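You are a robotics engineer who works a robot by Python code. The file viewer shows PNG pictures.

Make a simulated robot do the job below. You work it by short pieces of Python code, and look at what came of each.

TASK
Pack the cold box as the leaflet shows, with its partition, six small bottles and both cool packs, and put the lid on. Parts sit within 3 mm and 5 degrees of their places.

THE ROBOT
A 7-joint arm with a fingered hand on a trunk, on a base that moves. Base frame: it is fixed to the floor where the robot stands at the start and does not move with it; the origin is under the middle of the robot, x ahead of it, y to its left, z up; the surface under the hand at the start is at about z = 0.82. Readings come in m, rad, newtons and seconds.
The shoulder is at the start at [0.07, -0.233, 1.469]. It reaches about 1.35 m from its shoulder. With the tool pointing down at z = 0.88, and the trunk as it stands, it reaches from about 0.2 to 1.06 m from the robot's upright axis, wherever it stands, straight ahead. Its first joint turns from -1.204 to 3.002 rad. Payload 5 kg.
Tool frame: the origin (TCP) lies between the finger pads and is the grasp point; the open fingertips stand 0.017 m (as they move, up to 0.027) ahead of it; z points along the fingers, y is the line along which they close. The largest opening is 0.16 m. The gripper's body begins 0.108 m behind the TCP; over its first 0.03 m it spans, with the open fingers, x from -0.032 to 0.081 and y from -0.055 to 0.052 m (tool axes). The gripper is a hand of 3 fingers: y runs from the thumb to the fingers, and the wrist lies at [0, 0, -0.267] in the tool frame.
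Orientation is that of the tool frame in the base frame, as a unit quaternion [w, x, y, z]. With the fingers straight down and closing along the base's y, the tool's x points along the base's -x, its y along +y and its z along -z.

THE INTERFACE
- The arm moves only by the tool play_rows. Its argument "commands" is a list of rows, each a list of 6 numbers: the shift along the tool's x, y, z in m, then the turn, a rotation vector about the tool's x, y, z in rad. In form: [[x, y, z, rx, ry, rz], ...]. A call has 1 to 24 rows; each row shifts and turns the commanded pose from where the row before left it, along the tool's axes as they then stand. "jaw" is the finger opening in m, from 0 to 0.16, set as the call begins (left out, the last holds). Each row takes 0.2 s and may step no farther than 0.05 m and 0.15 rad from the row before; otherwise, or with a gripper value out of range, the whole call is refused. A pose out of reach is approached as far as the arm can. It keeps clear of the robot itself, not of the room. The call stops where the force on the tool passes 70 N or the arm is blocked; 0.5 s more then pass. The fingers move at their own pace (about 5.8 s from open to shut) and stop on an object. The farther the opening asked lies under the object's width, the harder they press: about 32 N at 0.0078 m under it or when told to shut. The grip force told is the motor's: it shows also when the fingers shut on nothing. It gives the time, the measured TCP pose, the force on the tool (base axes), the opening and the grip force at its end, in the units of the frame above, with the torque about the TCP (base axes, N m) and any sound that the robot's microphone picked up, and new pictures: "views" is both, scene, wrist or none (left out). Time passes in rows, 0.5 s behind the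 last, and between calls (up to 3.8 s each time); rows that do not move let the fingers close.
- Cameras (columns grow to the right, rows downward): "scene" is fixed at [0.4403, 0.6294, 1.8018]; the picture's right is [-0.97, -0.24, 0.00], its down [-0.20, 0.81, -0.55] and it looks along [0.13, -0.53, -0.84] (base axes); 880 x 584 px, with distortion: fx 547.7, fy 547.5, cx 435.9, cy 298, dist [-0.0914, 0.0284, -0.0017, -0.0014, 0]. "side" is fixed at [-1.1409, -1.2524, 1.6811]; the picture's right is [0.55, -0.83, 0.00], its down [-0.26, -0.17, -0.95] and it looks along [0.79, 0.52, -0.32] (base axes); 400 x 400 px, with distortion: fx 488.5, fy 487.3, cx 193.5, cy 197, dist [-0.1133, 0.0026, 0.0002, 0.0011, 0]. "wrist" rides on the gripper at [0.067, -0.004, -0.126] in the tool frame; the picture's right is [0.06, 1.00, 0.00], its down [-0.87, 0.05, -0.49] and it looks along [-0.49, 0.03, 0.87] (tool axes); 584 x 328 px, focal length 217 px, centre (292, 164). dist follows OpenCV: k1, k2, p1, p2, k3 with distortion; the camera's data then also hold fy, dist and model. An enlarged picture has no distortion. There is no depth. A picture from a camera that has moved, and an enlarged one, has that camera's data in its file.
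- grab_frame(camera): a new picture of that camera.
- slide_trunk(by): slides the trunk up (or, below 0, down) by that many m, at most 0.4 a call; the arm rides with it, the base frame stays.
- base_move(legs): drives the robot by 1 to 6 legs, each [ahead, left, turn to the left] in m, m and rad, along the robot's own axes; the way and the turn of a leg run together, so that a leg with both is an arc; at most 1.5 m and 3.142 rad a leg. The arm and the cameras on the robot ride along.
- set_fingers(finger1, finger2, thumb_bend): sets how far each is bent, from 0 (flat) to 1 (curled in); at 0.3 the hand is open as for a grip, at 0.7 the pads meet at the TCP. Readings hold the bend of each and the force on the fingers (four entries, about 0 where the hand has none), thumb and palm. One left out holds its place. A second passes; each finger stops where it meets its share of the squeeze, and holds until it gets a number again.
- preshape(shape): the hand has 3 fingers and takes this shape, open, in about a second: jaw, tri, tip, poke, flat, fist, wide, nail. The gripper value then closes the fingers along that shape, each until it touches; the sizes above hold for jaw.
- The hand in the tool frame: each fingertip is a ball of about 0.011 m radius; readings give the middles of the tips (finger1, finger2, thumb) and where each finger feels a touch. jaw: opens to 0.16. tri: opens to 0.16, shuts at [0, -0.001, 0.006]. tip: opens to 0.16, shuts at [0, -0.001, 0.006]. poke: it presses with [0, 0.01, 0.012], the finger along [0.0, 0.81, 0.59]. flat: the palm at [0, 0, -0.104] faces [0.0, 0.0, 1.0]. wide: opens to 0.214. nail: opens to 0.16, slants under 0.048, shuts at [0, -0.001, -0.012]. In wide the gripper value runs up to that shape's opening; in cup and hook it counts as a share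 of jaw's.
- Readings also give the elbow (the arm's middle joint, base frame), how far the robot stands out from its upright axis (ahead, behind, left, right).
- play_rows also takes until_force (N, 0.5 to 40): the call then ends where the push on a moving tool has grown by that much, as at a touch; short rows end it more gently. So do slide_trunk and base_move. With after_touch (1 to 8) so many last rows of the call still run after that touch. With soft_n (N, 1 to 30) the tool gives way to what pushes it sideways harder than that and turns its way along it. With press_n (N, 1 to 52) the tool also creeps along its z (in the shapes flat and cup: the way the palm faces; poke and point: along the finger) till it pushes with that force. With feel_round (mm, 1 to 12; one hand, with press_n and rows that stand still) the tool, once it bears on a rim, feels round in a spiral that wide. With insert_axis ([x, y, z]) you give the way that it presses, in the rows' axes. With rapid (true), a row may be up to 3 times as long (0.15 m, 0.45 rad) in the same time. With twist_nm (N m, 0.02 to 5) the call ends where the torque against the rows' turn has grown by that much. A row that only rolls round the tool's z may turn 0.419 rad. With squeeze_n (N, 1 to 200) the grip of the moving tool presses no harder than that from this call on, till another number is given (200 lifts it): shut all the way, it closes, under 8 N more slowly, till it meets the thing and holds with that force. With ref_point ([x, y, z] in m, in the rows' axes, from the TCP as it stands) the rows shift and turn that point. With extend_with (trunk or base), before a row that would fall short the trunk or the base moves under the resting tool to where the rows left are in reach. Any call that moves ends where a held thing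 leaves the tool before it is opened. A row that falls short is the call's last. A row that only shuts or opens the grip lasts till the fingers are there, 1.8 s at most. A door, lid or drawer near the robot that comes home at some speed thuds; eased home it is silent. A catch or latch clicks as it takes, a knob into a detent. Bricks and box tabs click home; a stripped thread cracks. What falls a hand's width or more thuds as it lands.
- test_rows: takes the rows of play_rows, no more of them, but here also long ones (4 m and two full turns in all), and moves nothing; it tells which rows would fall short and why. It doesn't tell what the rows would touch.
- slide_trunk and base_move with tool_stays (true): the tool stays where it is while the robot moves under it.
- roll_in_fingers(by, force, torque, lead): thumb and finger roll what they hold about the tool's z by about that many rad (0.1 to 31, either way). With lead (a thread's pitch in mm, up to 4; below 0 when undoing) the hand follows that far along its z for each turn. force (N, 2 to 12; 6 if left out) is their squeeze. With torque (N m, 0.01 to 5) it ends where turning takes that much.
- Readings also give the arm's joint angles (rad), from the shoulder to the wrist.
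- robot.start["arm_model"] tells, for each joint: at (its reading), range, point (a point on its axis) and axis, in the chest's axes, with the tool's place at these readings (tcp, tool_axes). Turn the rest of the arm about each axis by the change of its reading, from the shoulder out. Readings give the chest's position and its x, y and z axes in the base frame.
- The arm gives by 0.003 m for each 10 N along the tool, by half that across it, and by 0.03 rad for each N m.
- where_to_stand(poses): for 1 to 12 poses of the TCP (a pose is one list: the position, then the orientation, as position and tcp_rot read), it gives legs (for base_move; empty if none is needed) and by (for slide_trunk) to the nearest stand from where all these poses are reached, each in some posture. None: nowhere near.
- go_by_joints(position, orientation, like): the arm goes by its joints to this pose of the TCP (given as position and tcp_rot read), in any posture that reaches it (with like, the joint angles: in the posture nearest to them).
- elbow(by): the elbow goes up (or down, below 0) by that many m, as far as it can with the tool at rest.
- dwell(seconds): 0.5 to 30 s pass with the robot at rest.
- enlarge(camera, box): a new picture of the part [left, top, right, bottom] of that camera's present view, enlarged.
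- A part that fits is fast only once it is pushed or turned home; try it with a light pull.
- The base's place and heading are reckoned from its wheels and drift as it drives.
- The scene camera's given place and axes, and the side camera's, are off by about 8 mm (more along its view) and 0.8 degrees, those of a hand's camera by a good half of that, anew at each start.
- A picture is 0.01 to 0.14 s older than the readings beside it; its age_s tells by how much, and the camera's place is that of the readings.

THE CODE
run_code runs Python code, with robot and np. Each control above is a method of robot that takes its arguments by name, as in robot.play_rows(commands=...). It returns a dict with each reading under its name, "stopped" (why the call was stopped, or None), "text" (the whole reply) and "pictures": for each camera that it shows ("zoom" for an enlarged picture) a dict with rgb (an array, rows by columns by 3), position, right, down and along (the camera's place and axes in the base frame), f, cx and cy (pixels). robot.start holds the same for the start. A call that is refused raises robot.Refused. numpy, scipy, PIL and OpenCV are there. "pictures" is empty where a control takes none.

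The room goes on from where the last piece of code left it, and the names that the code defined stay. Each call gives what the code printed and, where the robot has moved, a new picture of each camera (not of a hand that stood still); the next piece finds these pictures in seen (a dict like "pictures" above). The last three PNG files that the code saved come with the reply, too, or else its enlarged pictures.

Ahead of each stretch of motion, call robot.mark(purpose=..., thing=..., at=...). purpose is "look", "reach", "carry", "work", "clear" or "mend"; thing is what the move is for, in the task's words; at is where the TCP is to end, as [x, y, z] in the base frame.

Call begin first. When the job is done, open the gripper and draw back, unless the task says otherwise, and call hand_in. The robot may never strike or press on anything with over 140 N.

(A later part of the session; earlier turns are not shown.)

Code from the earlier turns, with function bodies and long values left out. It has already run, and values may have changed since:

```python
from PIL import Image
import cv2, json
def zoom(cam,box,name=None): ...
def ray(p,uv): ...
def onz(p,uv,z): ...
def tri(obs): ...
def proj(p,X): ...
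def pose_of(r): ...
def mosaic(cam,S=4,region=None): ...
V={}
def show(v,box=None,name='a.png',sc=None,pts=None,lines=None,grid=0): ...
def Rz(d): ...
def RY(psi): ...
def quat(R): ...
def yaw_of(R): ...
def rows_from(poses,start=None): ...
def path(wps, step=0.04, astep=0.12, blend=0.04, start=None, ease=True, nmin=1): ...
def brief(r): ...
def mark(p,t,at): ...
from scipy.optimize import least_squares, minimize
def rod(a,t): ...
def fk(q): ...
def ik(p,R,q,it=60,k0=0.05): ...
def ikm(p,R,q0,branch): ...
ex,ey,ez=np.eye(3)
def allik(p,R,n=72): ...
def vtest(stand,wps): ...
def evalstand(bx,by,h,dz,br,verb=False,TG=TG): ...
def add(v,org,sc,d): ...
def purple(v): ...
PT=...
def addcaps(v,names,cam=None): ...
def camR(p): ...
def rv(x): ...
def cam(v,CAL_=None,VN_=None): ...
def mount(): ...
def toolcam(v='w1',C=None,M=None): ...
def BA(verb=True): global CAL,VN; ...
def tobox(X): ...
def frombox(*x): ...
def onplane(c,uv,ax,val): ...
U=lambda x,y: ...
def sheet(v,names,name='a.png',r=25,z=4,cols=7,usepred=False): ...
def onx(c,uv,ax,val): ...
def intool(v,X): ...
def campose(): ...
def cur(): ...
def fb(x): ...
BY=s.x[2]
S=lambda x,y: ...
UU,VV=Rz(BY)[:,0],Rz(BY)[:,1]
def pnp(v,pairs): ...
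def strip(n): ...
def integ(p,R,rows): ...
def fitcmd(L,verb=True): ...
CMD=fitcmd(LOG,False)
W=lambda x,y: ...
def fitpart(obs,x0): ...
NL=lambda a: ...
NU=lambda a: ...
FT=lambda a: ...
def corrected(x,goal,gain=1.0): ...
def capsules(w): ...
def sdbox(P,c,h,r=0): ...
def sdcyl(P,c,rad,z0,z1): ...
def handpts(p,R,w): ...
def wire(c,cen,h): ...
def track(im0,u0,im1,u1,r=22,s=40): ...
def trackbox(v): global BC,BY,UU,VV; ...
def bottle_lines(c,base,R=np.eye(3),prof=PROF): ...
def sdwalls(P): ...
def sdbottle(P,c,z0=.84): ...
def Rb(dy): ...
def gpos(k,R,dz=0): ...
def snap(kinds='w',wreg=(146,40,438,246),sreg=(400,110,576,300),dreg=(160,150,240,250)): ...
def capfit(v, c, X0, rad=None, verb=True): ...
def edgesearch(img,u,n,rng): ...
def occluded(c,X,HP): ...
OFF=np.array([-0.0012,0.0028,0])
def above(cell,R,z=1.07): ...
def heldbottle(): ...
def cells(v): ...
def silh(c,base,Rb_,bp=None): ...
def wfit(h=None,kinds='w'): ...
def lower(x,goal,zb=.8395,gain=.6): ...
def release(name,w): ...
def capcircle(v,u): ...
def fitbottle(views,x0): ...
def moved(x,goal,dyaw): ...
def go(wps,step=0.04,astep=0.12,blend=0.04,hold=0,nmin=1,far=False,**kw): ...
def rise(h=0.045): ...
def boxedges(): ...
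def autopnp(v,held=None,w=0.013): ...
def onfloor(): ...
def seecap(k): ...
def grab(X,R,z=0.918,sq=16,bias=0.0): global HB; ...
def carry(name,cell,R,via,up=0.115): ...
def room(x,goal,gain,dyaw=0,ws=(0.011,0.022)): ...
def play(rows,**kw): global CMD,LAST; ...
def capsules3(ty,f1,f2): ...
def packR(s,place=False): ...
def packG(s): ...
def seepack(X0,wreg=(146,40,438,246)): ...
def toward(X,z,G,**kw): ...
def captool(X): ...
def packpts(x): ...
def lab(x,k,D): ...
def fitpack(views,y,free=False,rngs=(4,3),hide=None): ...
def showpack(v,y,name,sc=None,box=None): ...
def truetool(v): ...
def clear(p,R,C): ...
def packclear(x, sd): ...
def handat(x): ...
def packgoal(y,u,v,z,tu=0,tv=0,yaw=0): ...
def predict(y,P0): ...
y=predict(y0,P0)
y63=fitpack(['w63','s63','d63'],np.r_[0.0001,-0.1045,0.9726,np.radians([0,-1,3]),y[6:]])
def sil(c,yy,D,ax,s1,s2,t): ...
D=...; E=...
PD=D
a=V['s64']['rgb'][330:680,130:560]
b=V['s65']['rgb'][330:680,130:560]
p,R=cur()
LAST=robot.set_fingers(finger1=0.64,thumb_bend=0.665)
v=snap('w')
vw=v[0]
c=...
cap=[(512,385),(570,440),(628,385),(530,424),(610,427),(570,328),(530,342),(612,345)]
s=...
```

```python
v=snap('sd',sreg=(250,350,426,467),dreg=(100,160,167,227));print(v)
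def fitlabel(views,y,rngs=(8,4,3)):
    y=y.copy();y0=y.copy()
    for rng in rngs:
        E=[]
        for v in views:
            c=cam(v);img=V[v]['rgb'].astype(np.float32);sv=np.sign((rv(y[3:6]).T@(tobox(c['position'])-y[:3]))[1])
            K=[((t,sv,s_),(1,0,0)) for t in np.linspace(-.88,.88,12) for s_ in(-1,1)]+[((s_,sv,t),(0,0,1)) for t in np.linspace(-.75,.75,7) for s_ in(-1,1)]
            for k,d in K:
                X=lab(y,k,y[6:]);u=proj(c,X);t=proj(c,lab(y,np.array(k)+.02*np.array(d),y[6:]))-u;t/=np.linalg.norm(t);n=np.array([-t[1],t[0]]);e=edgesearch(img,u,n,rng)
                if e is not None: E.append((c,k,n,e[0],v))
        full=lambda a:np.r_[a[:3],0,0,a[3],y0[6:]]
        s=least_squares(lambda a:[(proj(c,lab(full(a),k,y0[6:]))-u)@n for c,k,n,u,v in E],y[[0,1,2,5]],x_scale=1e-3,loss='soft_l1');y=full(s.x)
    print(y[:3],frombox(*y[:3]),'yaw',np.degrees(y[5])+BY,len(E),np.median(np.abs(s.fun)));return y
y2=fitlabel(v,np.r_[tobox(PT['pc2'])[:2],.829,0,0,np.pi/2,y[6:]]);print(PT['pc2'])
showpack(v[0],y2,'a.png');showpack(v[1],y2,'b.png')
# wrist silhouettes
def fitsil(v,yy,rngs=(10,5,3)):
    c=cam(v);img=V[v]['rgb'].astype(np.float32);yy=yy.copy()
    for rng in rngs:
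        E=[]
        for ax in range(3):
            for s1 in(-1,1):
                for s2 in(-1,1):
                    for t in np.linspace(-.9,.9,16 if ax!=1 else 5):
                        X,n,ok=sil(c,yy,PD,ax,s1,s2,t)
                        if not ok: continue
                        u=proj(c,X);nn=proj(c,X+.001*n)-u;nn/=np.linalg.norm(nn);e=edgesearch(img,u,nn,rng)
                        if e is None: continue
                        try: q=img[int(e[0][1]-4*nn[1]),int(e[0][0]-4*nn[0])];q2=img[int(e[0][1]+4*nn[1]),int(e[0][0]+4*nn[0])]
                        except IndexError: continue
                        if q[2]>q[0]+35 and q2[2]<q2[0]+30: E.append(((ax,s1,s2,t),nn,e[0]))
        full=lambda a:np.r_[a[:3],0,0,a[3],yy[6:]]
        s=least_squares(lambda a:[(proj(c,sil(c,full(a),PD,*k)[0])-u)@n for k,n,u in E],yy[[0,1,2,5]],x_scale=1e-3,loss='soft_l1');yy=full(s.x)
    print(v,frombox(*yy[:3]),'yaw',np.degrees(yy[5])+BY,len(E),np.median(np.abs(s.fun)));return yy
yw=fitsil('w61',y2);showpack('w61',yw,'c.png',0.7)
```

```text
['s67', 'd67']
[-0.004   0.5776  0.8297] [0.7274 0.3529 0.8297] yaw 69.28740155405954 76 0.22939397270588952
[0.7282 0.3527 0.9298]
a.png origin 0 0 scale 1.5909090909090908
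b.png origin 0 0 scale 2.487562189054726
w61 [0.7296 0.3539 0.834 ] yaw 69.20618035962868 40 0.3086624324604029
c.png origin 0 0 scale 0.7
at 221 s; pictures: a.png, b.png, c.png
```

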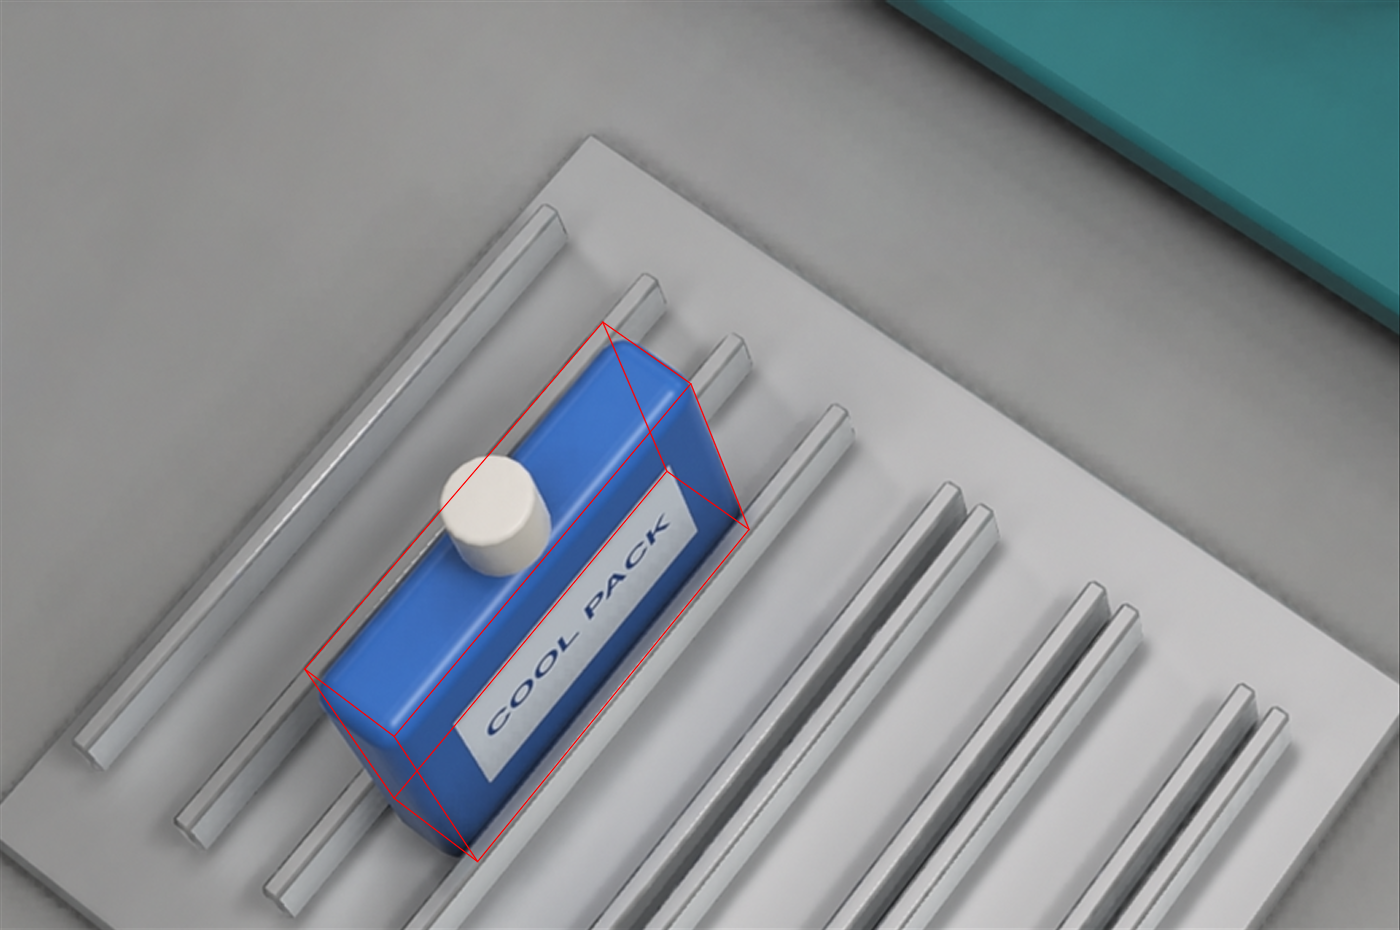

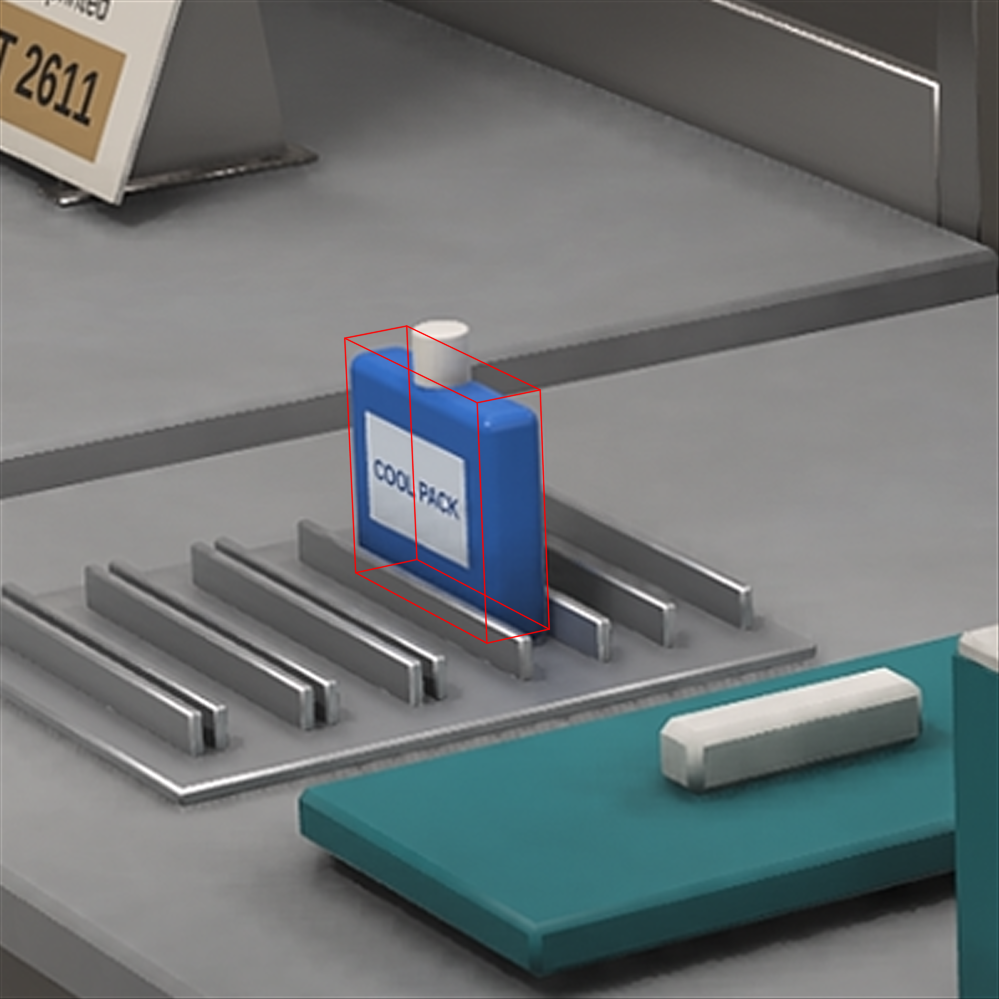

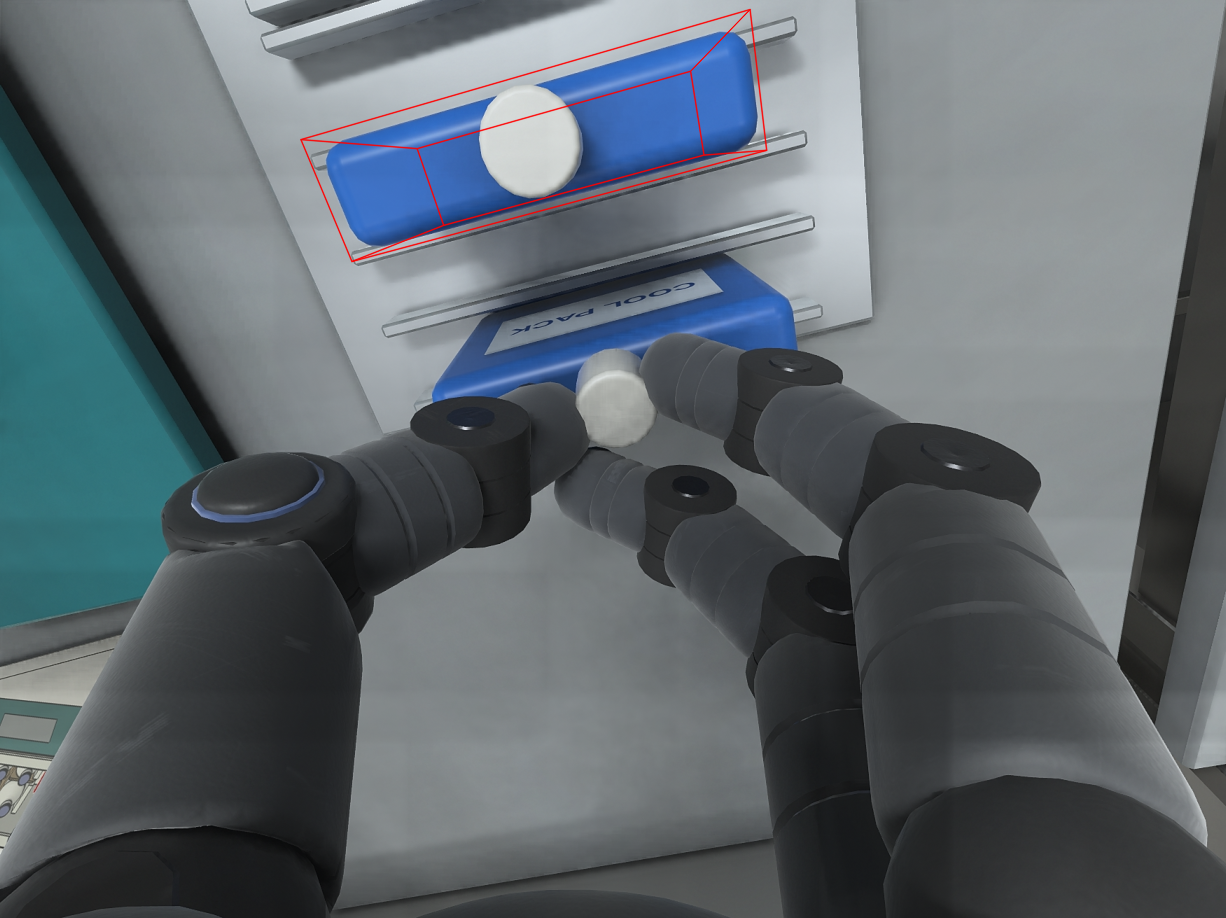

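```python
rise(0.045)
sd=1
def packR(s,place=False,rel=15):
    R=RY(BY+90+rel*s)@rod(ey,np.radians(-3*s))@rod(ex,np.radians(-1.0))
    return R if place else Rz(69.25-(BY+90)-90)@R
RG=packR(1);g=np.r_[PT['pc2'][:2],.926]-RG@packG(1)
mark('reach','cool pack',g)
p,R=CMD
r=go([(p+[0,0,.02]+0.03*VV,R),(frombox(0,0.2,1.02),Rz(-25)@R),(g+[0,0,.075],RG),(g+[0,0,.028],RG)],far=True,jaw=0.034)
X=seepack(PT['pc2']);captool(X)
```

```text
t 222.6 pos [ 0.5011 -0.2809  0.9924] yaw 49.70 z-axis [-0.0697 -0.0587 -0.9958] F [-0.2, -0.2, 0.2] T [-0.01, 0.01, 0.0] w 0.0309 gf 0.0 stop None
   tips [[0.0148, 0.0226, 0.0055], [-0.0153, -0.005, 0.0001], [0.0006, -0.0206, 0.0051]] ff [0.1, 0.1, 0.0, 0.0, 0.0, 0.0] q [0.161, 2.26, -1.859, 1.883, -0.028, 0.37, -0.113]
   > joints allow a turn about the tool's z of: [3.491, -3.142]
   mean pose [ 0.5014 -0.281   0.9926] box [ 0.0051 -0.0953  0.9926] yaw 49.75 [-0.0708 -0.0577 -0.9958] off cmd mm [ 1.6 -0.4  1.5]
rows 19
t 227.3 pos [0.7241 0.3515 0.9585] yaw -6.06 z-axis [ 0.0468  0.0135 -0.9988] F [0.0, -0.2, -0.4] T [-0.02, 0.0, 0.08] w 0.0333 gf 0.0 stop None
   tips [[0.0152, 0.0277, 0.0068], [-0.0152, 0.0276, 0.006], [0.0006, -0.0293, 0.0048]] ff [0.0, 0.0, 0.1, 0.1, 0.0, 0.1] q [-0.478, 1.995, -0.138, 1.88, -0.824, 0.126, 1.508]
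   > joints allow a turn about the tool's z of: [1.571, -4.712]
   mean pose [0.7241 0.3509 0.9585] box [-0.0064  0.5746  0.9585] yaw -6.00 [ 0.0462  0.0144 -0.9988] off cmd mm [ 3.2 -2.4 -0.5]
pack cap [0.7286 0.3524 0.0101] vs [ 0.4 -0.3] 34 0.44
a.png origin 0 0 scale 1.1
cap axis at tip height, in tool [-0.004   0.0024  0.0055]
at 227 s; pictures: scene, wrist, side, a.png
```

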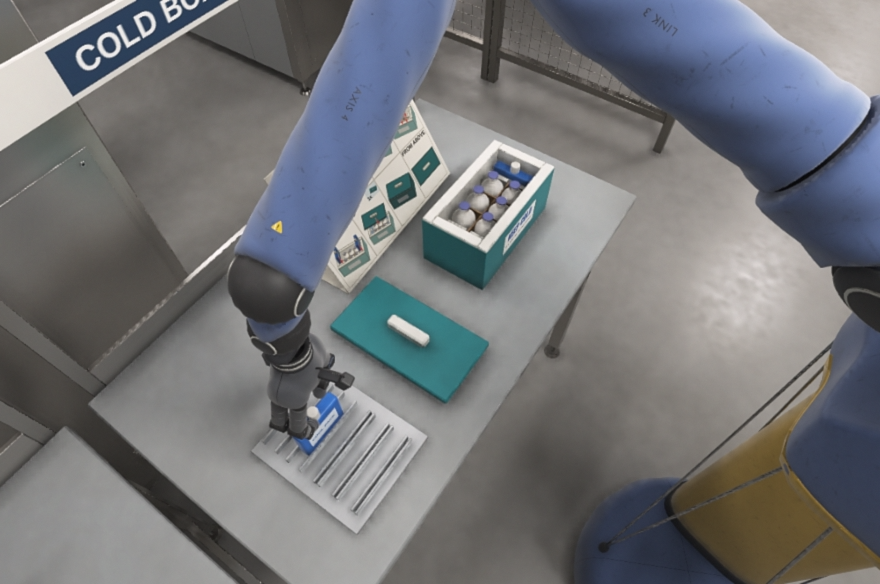

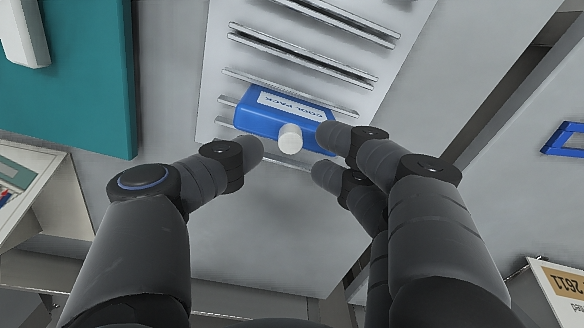

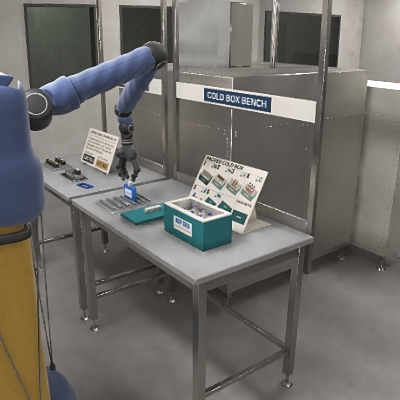

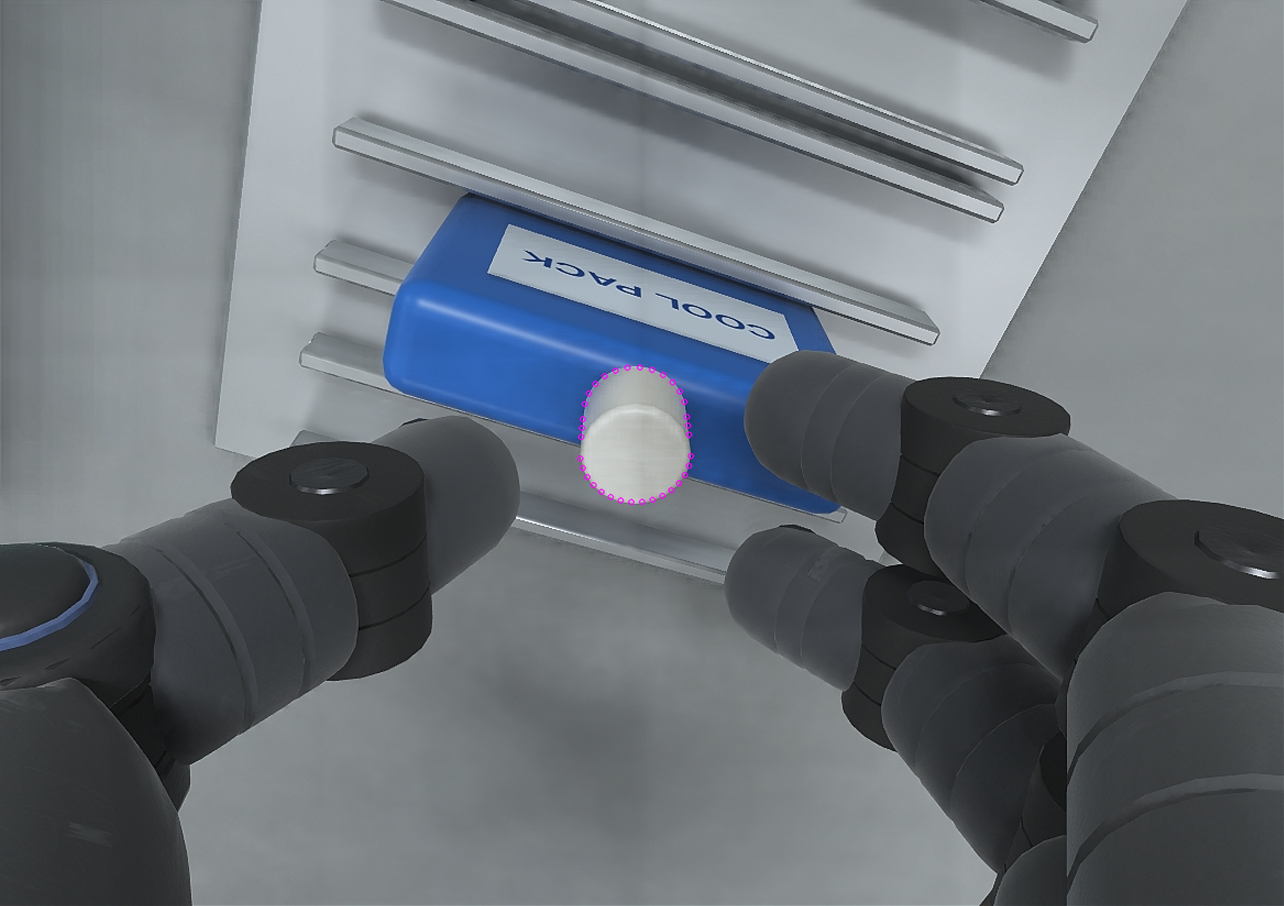

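```python
r=toward(X,0.9345,packG(sd),step=0.01,jaw=0.028)
X=seepack(X);captool(X)
```

```text
t 228.2 pos [0.7236 0.3533 0.9409] yaw -6.06 z-axis [ 0.0468  0.0135 -0.9988] F [0.2, -0.3, 0.5] T [0.05, 0.03, 0.03] w 0.0268 gf 0.0 stop None
   tips [[0.0151, 0.0216, 0.0046], [-0.0149, 0.0217, 0.0044], [-0.0003, -0.0208, 0.003]] ff [0.0, 0.0, 0.0, 0.1, 0.1, 0.0] q [-0.532, 1.986, -0.106, 1.869, -0.81, 0.11, 1.508]
   > joints allow a turn about the tool's z of: [1.571, -4.887]
   mean pose [0.724  0.353  0.9408] box [-0.0072  0.5765  0.9408] yaw -5.97 [ 0.0465  0.0139 -0.9988] off cmd mm [ 4.1 -1.8  1.1]
pack cap [0.7292 0.3529 0.0101] vs [0.6 0.5] 34 0.56
a.png origin 0 0 scale 1.1
cap axis at tip height, in tool [-0.0045  0.0007  0.0055]
at 228 s; pictures: scene, wrist, side, a.png
```

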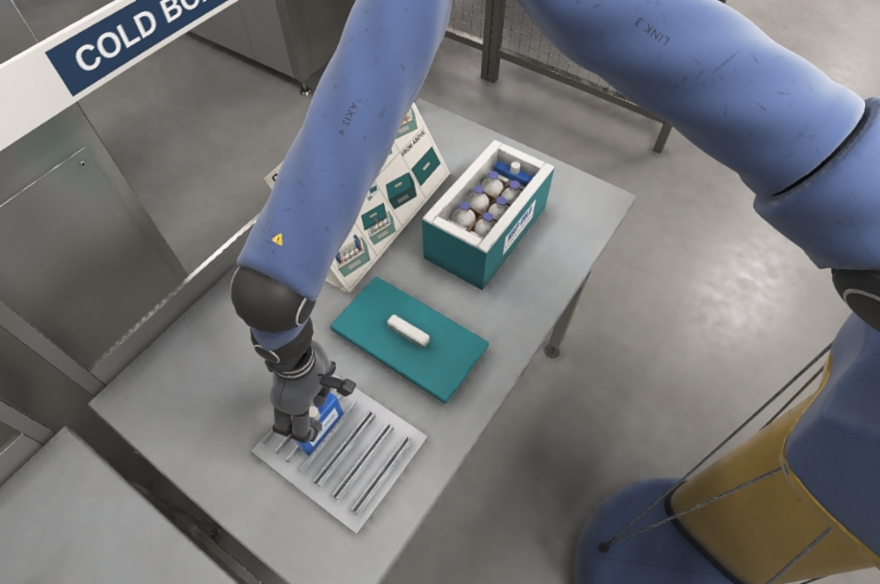

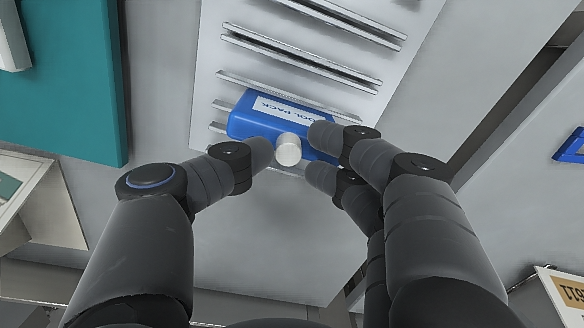

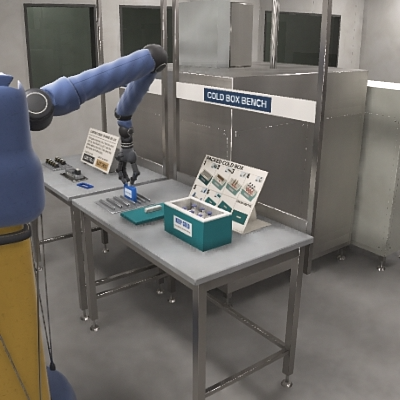

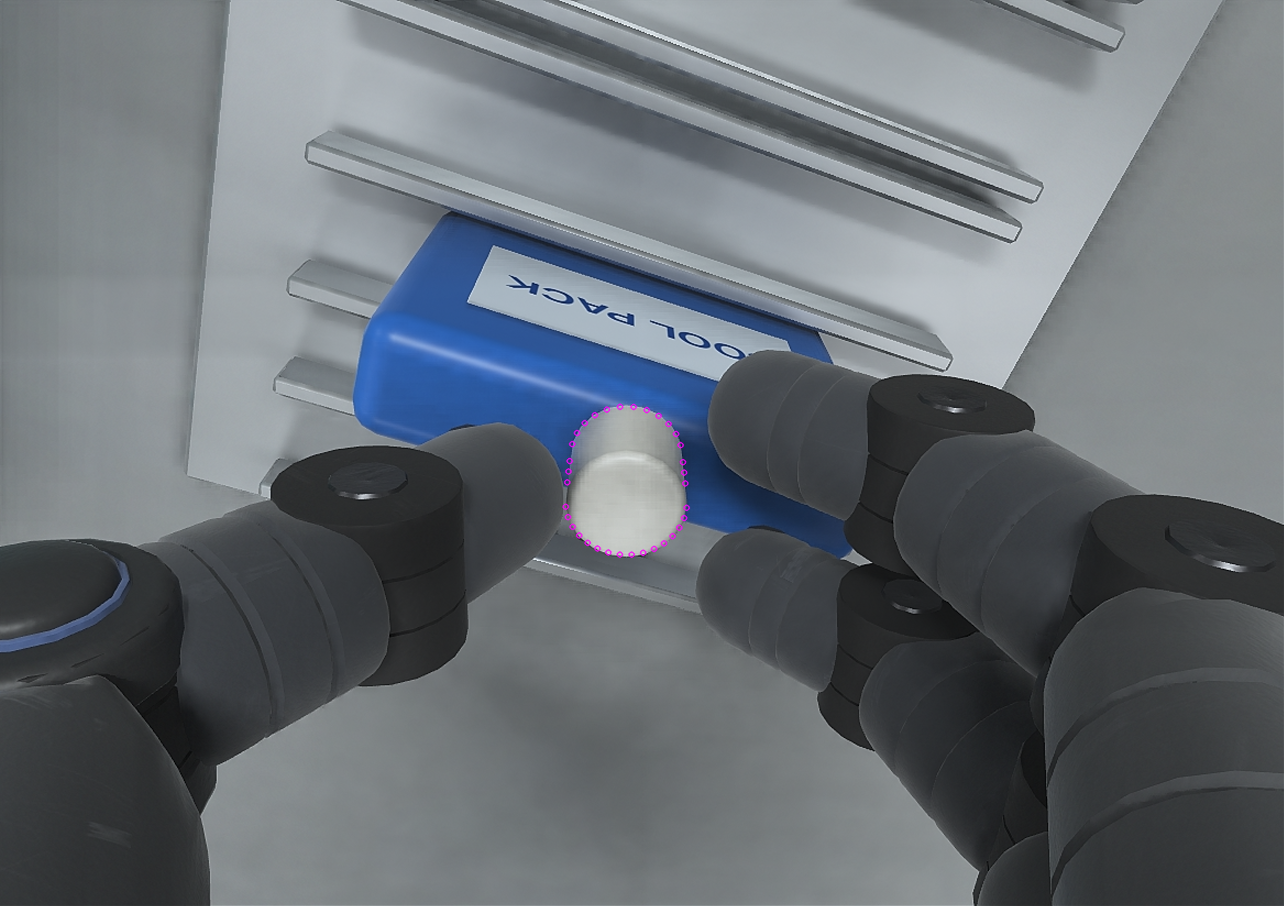

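```python
pc,Rc_=campose();t=np.r_[X[:2],.9255]-Rc_@(packG(sd)+[-.0002,.0005,0]);d=t-pc;print(d)
p,R=CMD
rows=rows_from(path([(p+d*[1,1,.35],R),(p+d,R)],step=0.003,blend=0.001,start=CMD),CMD)
r=play(rows,jaw=0.031,until_force=1.5)
X=seepack(X);captool(X)
```

```text
[-0.0026  0.0004 -0.0102]
t 229.7 pos [0.7204 0.3557 0.9311] yaw -6.06 z-axis [ 0.0468  0.0135 -0.9988] F [0.1, -0.3, 0.7] T [-0.02, 0.01, -0.01] w 0.0304 gf 0.0 stop stopped in row 5: the force on the tool changed by as much as was asked; the commanded pose now lies on the row's line, as far along as the tool got
   tips [[0.0152, 0.026, 0.0056], [-0.0152, 0.0255, 0.0055], [0.0002, -0.0288, 0.0054]] ff [0.1, 0.0, 0.1, 0.0, 0.7, 0.0] q [-0.56, 1.981, -0.089, 1.869, -0.803, 0.098, 1.513]
   > touch: [-, -, [0.0066, -0.0314, 0.019]]
   > joints allow a turn about the tool's z of: [1.571, -4.887]
   > stopped in row 5: the force on the tool changed by as much as was asked; the commanded pose now lies on the row's line, as far along as the tool got
   mean pose [0.7207 0.355  0.9316] box [-0.011   0.5773  0.9316] yaw -5.98 [ 0.0465  0.0132 -0.9988] off cmd mm [ 3.4 -0.2  2.1]
pack cap [0.7293 0.3529 0.0102] vs [0. 0.] 34 0.9
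a.png origin 0 0 scale 1.1
cap axis at tip height, in tool [-0.008  -0.0006  0.0057]
at 230 s; pictures: scene, wrist, side, a.png
```

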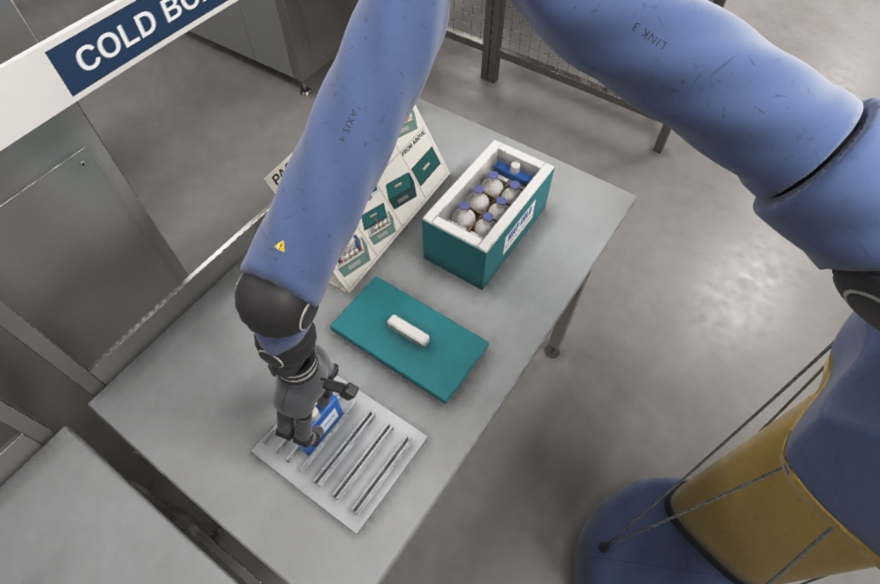

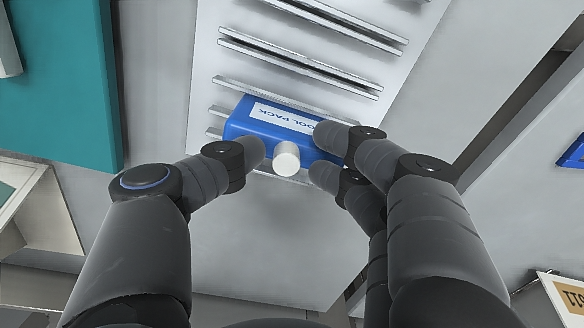

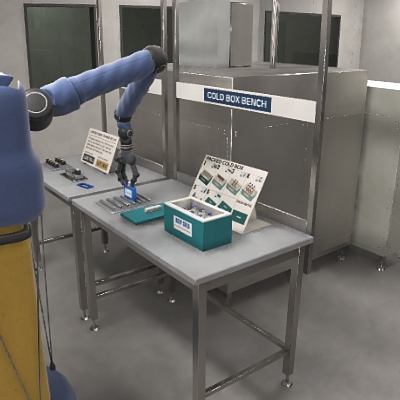

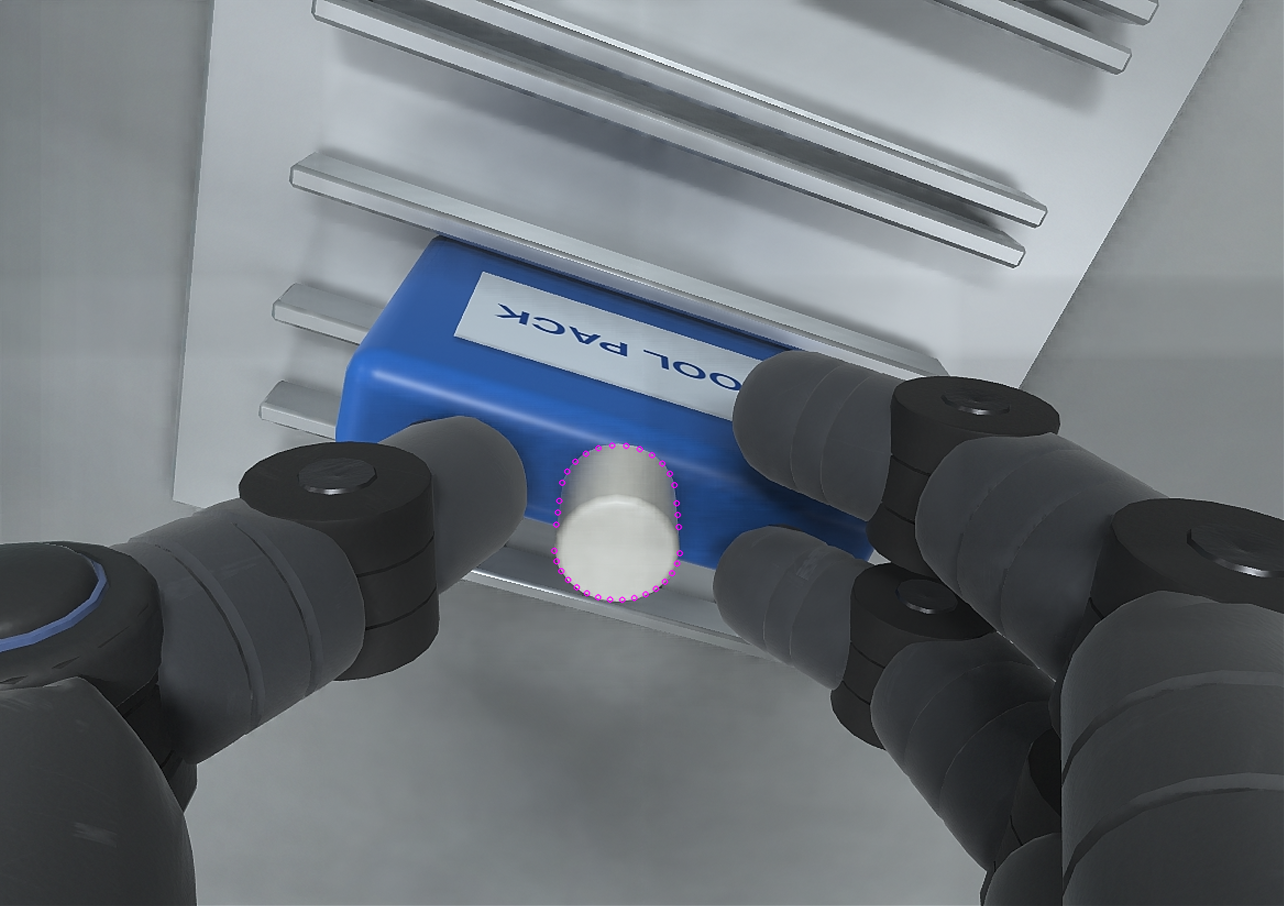

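```python
r=play([[0]*6]*2,jaw=0.0,squeeze_n=20)
v=snap('w');show(v[0],sc=1);print(v)
```

```text
t 232.2 pos [0.72   0.3556 0.9307] yaw -5.94 z-axis [ 0.0469  0.0156 -0.9988] F [1.1, -0.5, 0.6] T [0.02, -0.02, 0.06] w 0.0085 gf 20.1 stop None
   tips [[0.0154, -0.0024, 0.0007], [-0.015, 0.0174, 0.0056], [-0.0003, -0.0158, 0.004]] ff [0.0, 13.0, 0.0, 0.1, 14.4, 0.0] q [-0.557, 1.979, -0.093, 1.871, -0.801, 0.094, 1.51]
   > mean force: [0.01, -0.09, 0.77]
   > touch: [-, [-0.0129, 0.0107, 0.0057], [-0.0031, -0.0071, 0.0044]]
   > joints allow a turn about the tool's z of: [1.571, -4.887]
   mean pose [0.7203 0.3546 0.9316] box [-0.0112  0.5767  0.9316] yaw -5.87 [ 0.0475  0.0153 -0.9988] off cmd mm [ 3.  -0.6  0. ]
a.png origin 0 0 scale 1
['w71']
at 232 s; pictures: scene, wrist, side, a.png
```

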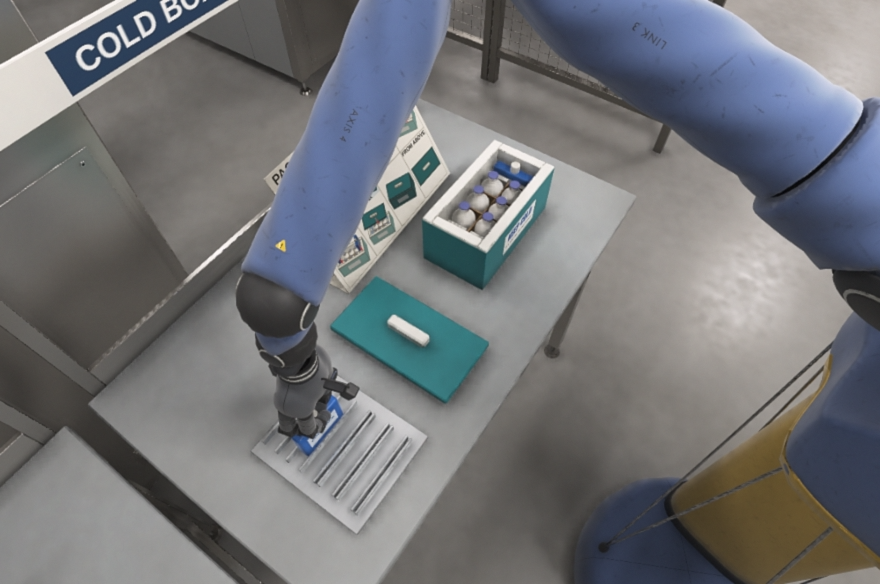

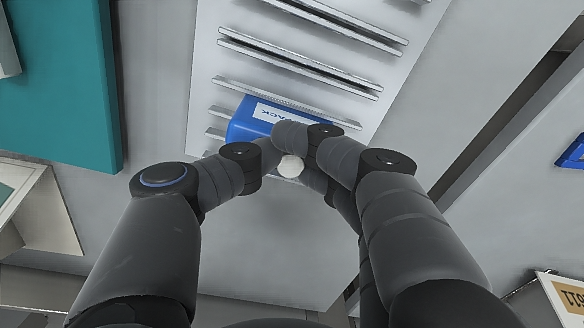

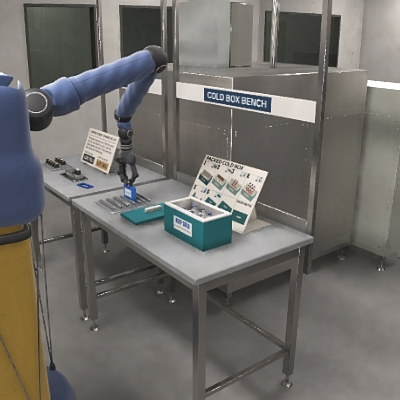

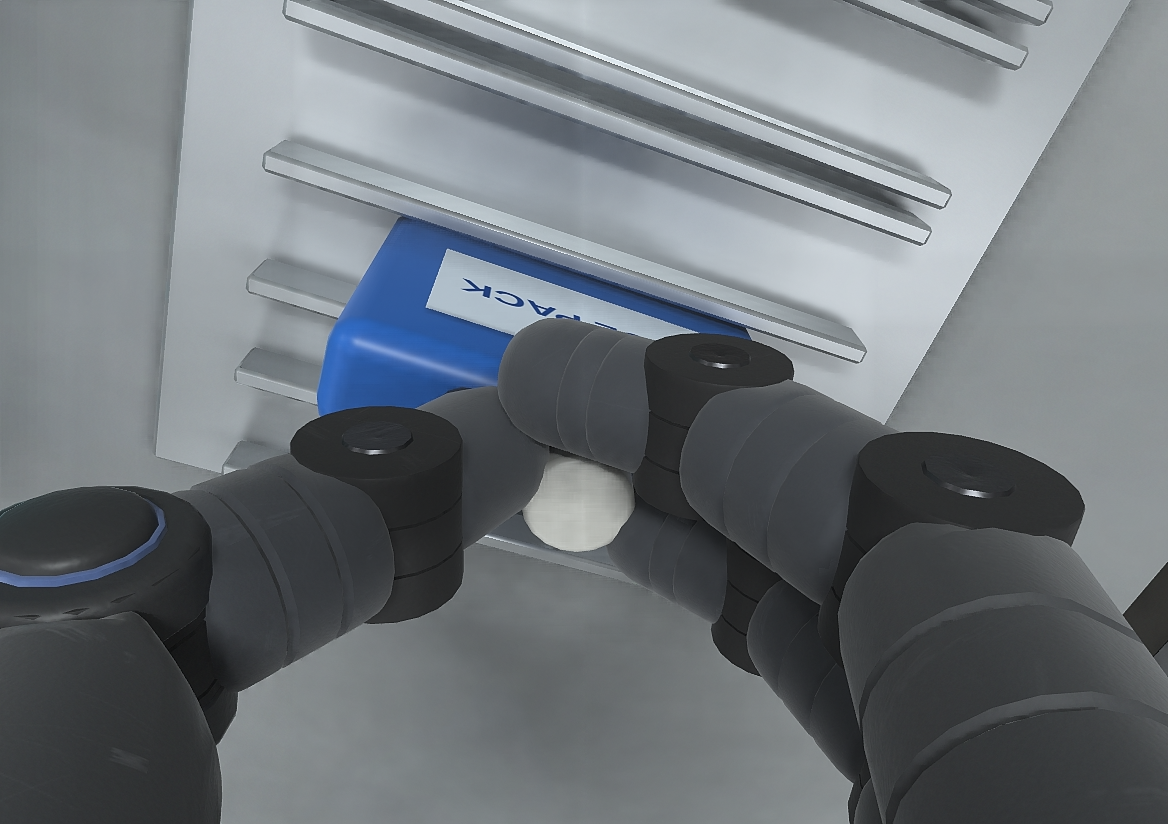

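```python
RP=packR(1,True,rel=16.5)
tp=frombox(0,0.1052,0.9385)-RP@packG(1)
mark('carry','cool pack',tp)
p,R=CMD
end=tp+OFF;end[2]=1.072
ps=path([(p+[0,0,.02],R)],0.01,start=CMD)
st=ps[-1]
ps+=path([(np.r_[p[:2],1.0],R),(frombox(0,0.36,1.075),Rz(45)@R),(frombox(0,0.2,1.09),Rz(80)@R),(np.r_[end[:2],1.09],RP),(end,RP)],0.03,0.09,0.025,start=st)
rows=rows_from(ps,CMD);print(len(rows),robot.test_rows(commands=rows_from(ps[:-1][::2]+ps[-1:],CMD))['text'])
r=play(rows)
v=snap('wsd',sreg=(400,100,576,300),dreg=(140,130,240,250));print(v)
y=np.r_[tobox(cur()[0]+cur()[1]@packG(1))+[0,-.002,-.0965],0,0,0,y[6:]]
pts=autopnp(v[0],packpts(y),0.02)
showpack(v[0],y,'a.png',1);showpack(v[1],y,'b.png');showpack(v[2],y,'c.png')
```

```text
27 every row is in reach
fingertips at the last pose, as now bent (base frame): [[0.568, -0.111, 1.072], [0.551, -0.079, 1.069], [0.581, -0.097, 1.069]]
t 239.2 pos [ 0.5671 -0.0931  1.0734] yaw 85.82 z-axis [-0.0249  0.0533 -0.9983] F [-0.8, 0.2, -1.5] T [-0.01, -0.04, 0.01] w 0.0054 gf 19.7 stop None
   tips [[0.0154, -0.0024, 0.0007], [-0.0147, 0.0172, 0.0077], [-0.0003, -0.0158, 0.004]] ff [0.0, 14.3, 0.0, 0.1, 17.2, 0.0] q [0.218, 2.428, -1.51, 2.058, -0.248, 0.412, -0.593]
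   > touch: [-, [-0.0115, 0.011, 0.0063], [-0.0022, -0.0075, 0.0062]]
   > joints allow a turn about the tool's z of: [3.84, -2.618]
   mean pose [ 0.5666 -0.0943  1.0727] box [0.0012 0.1024 1.0727] yaw 85.83 [-0.0245  0.0527 -0.9983] off cmd mm [1.7 1.4 0.7]
['w72', 's72', 'd72']
autopnp [ 0.0008  0.0012 -0.0041] [ 0.0001 -0.0001  0.0002] 41 med 0.32
a.png origin 0 0 scale 1
b.png origin 0 0 scale 1.0
c.png origin 0 0 scale 1.3888888888888888
at 239 s; pictures: scene, wrist, side, a.png, b.png, c.png
```

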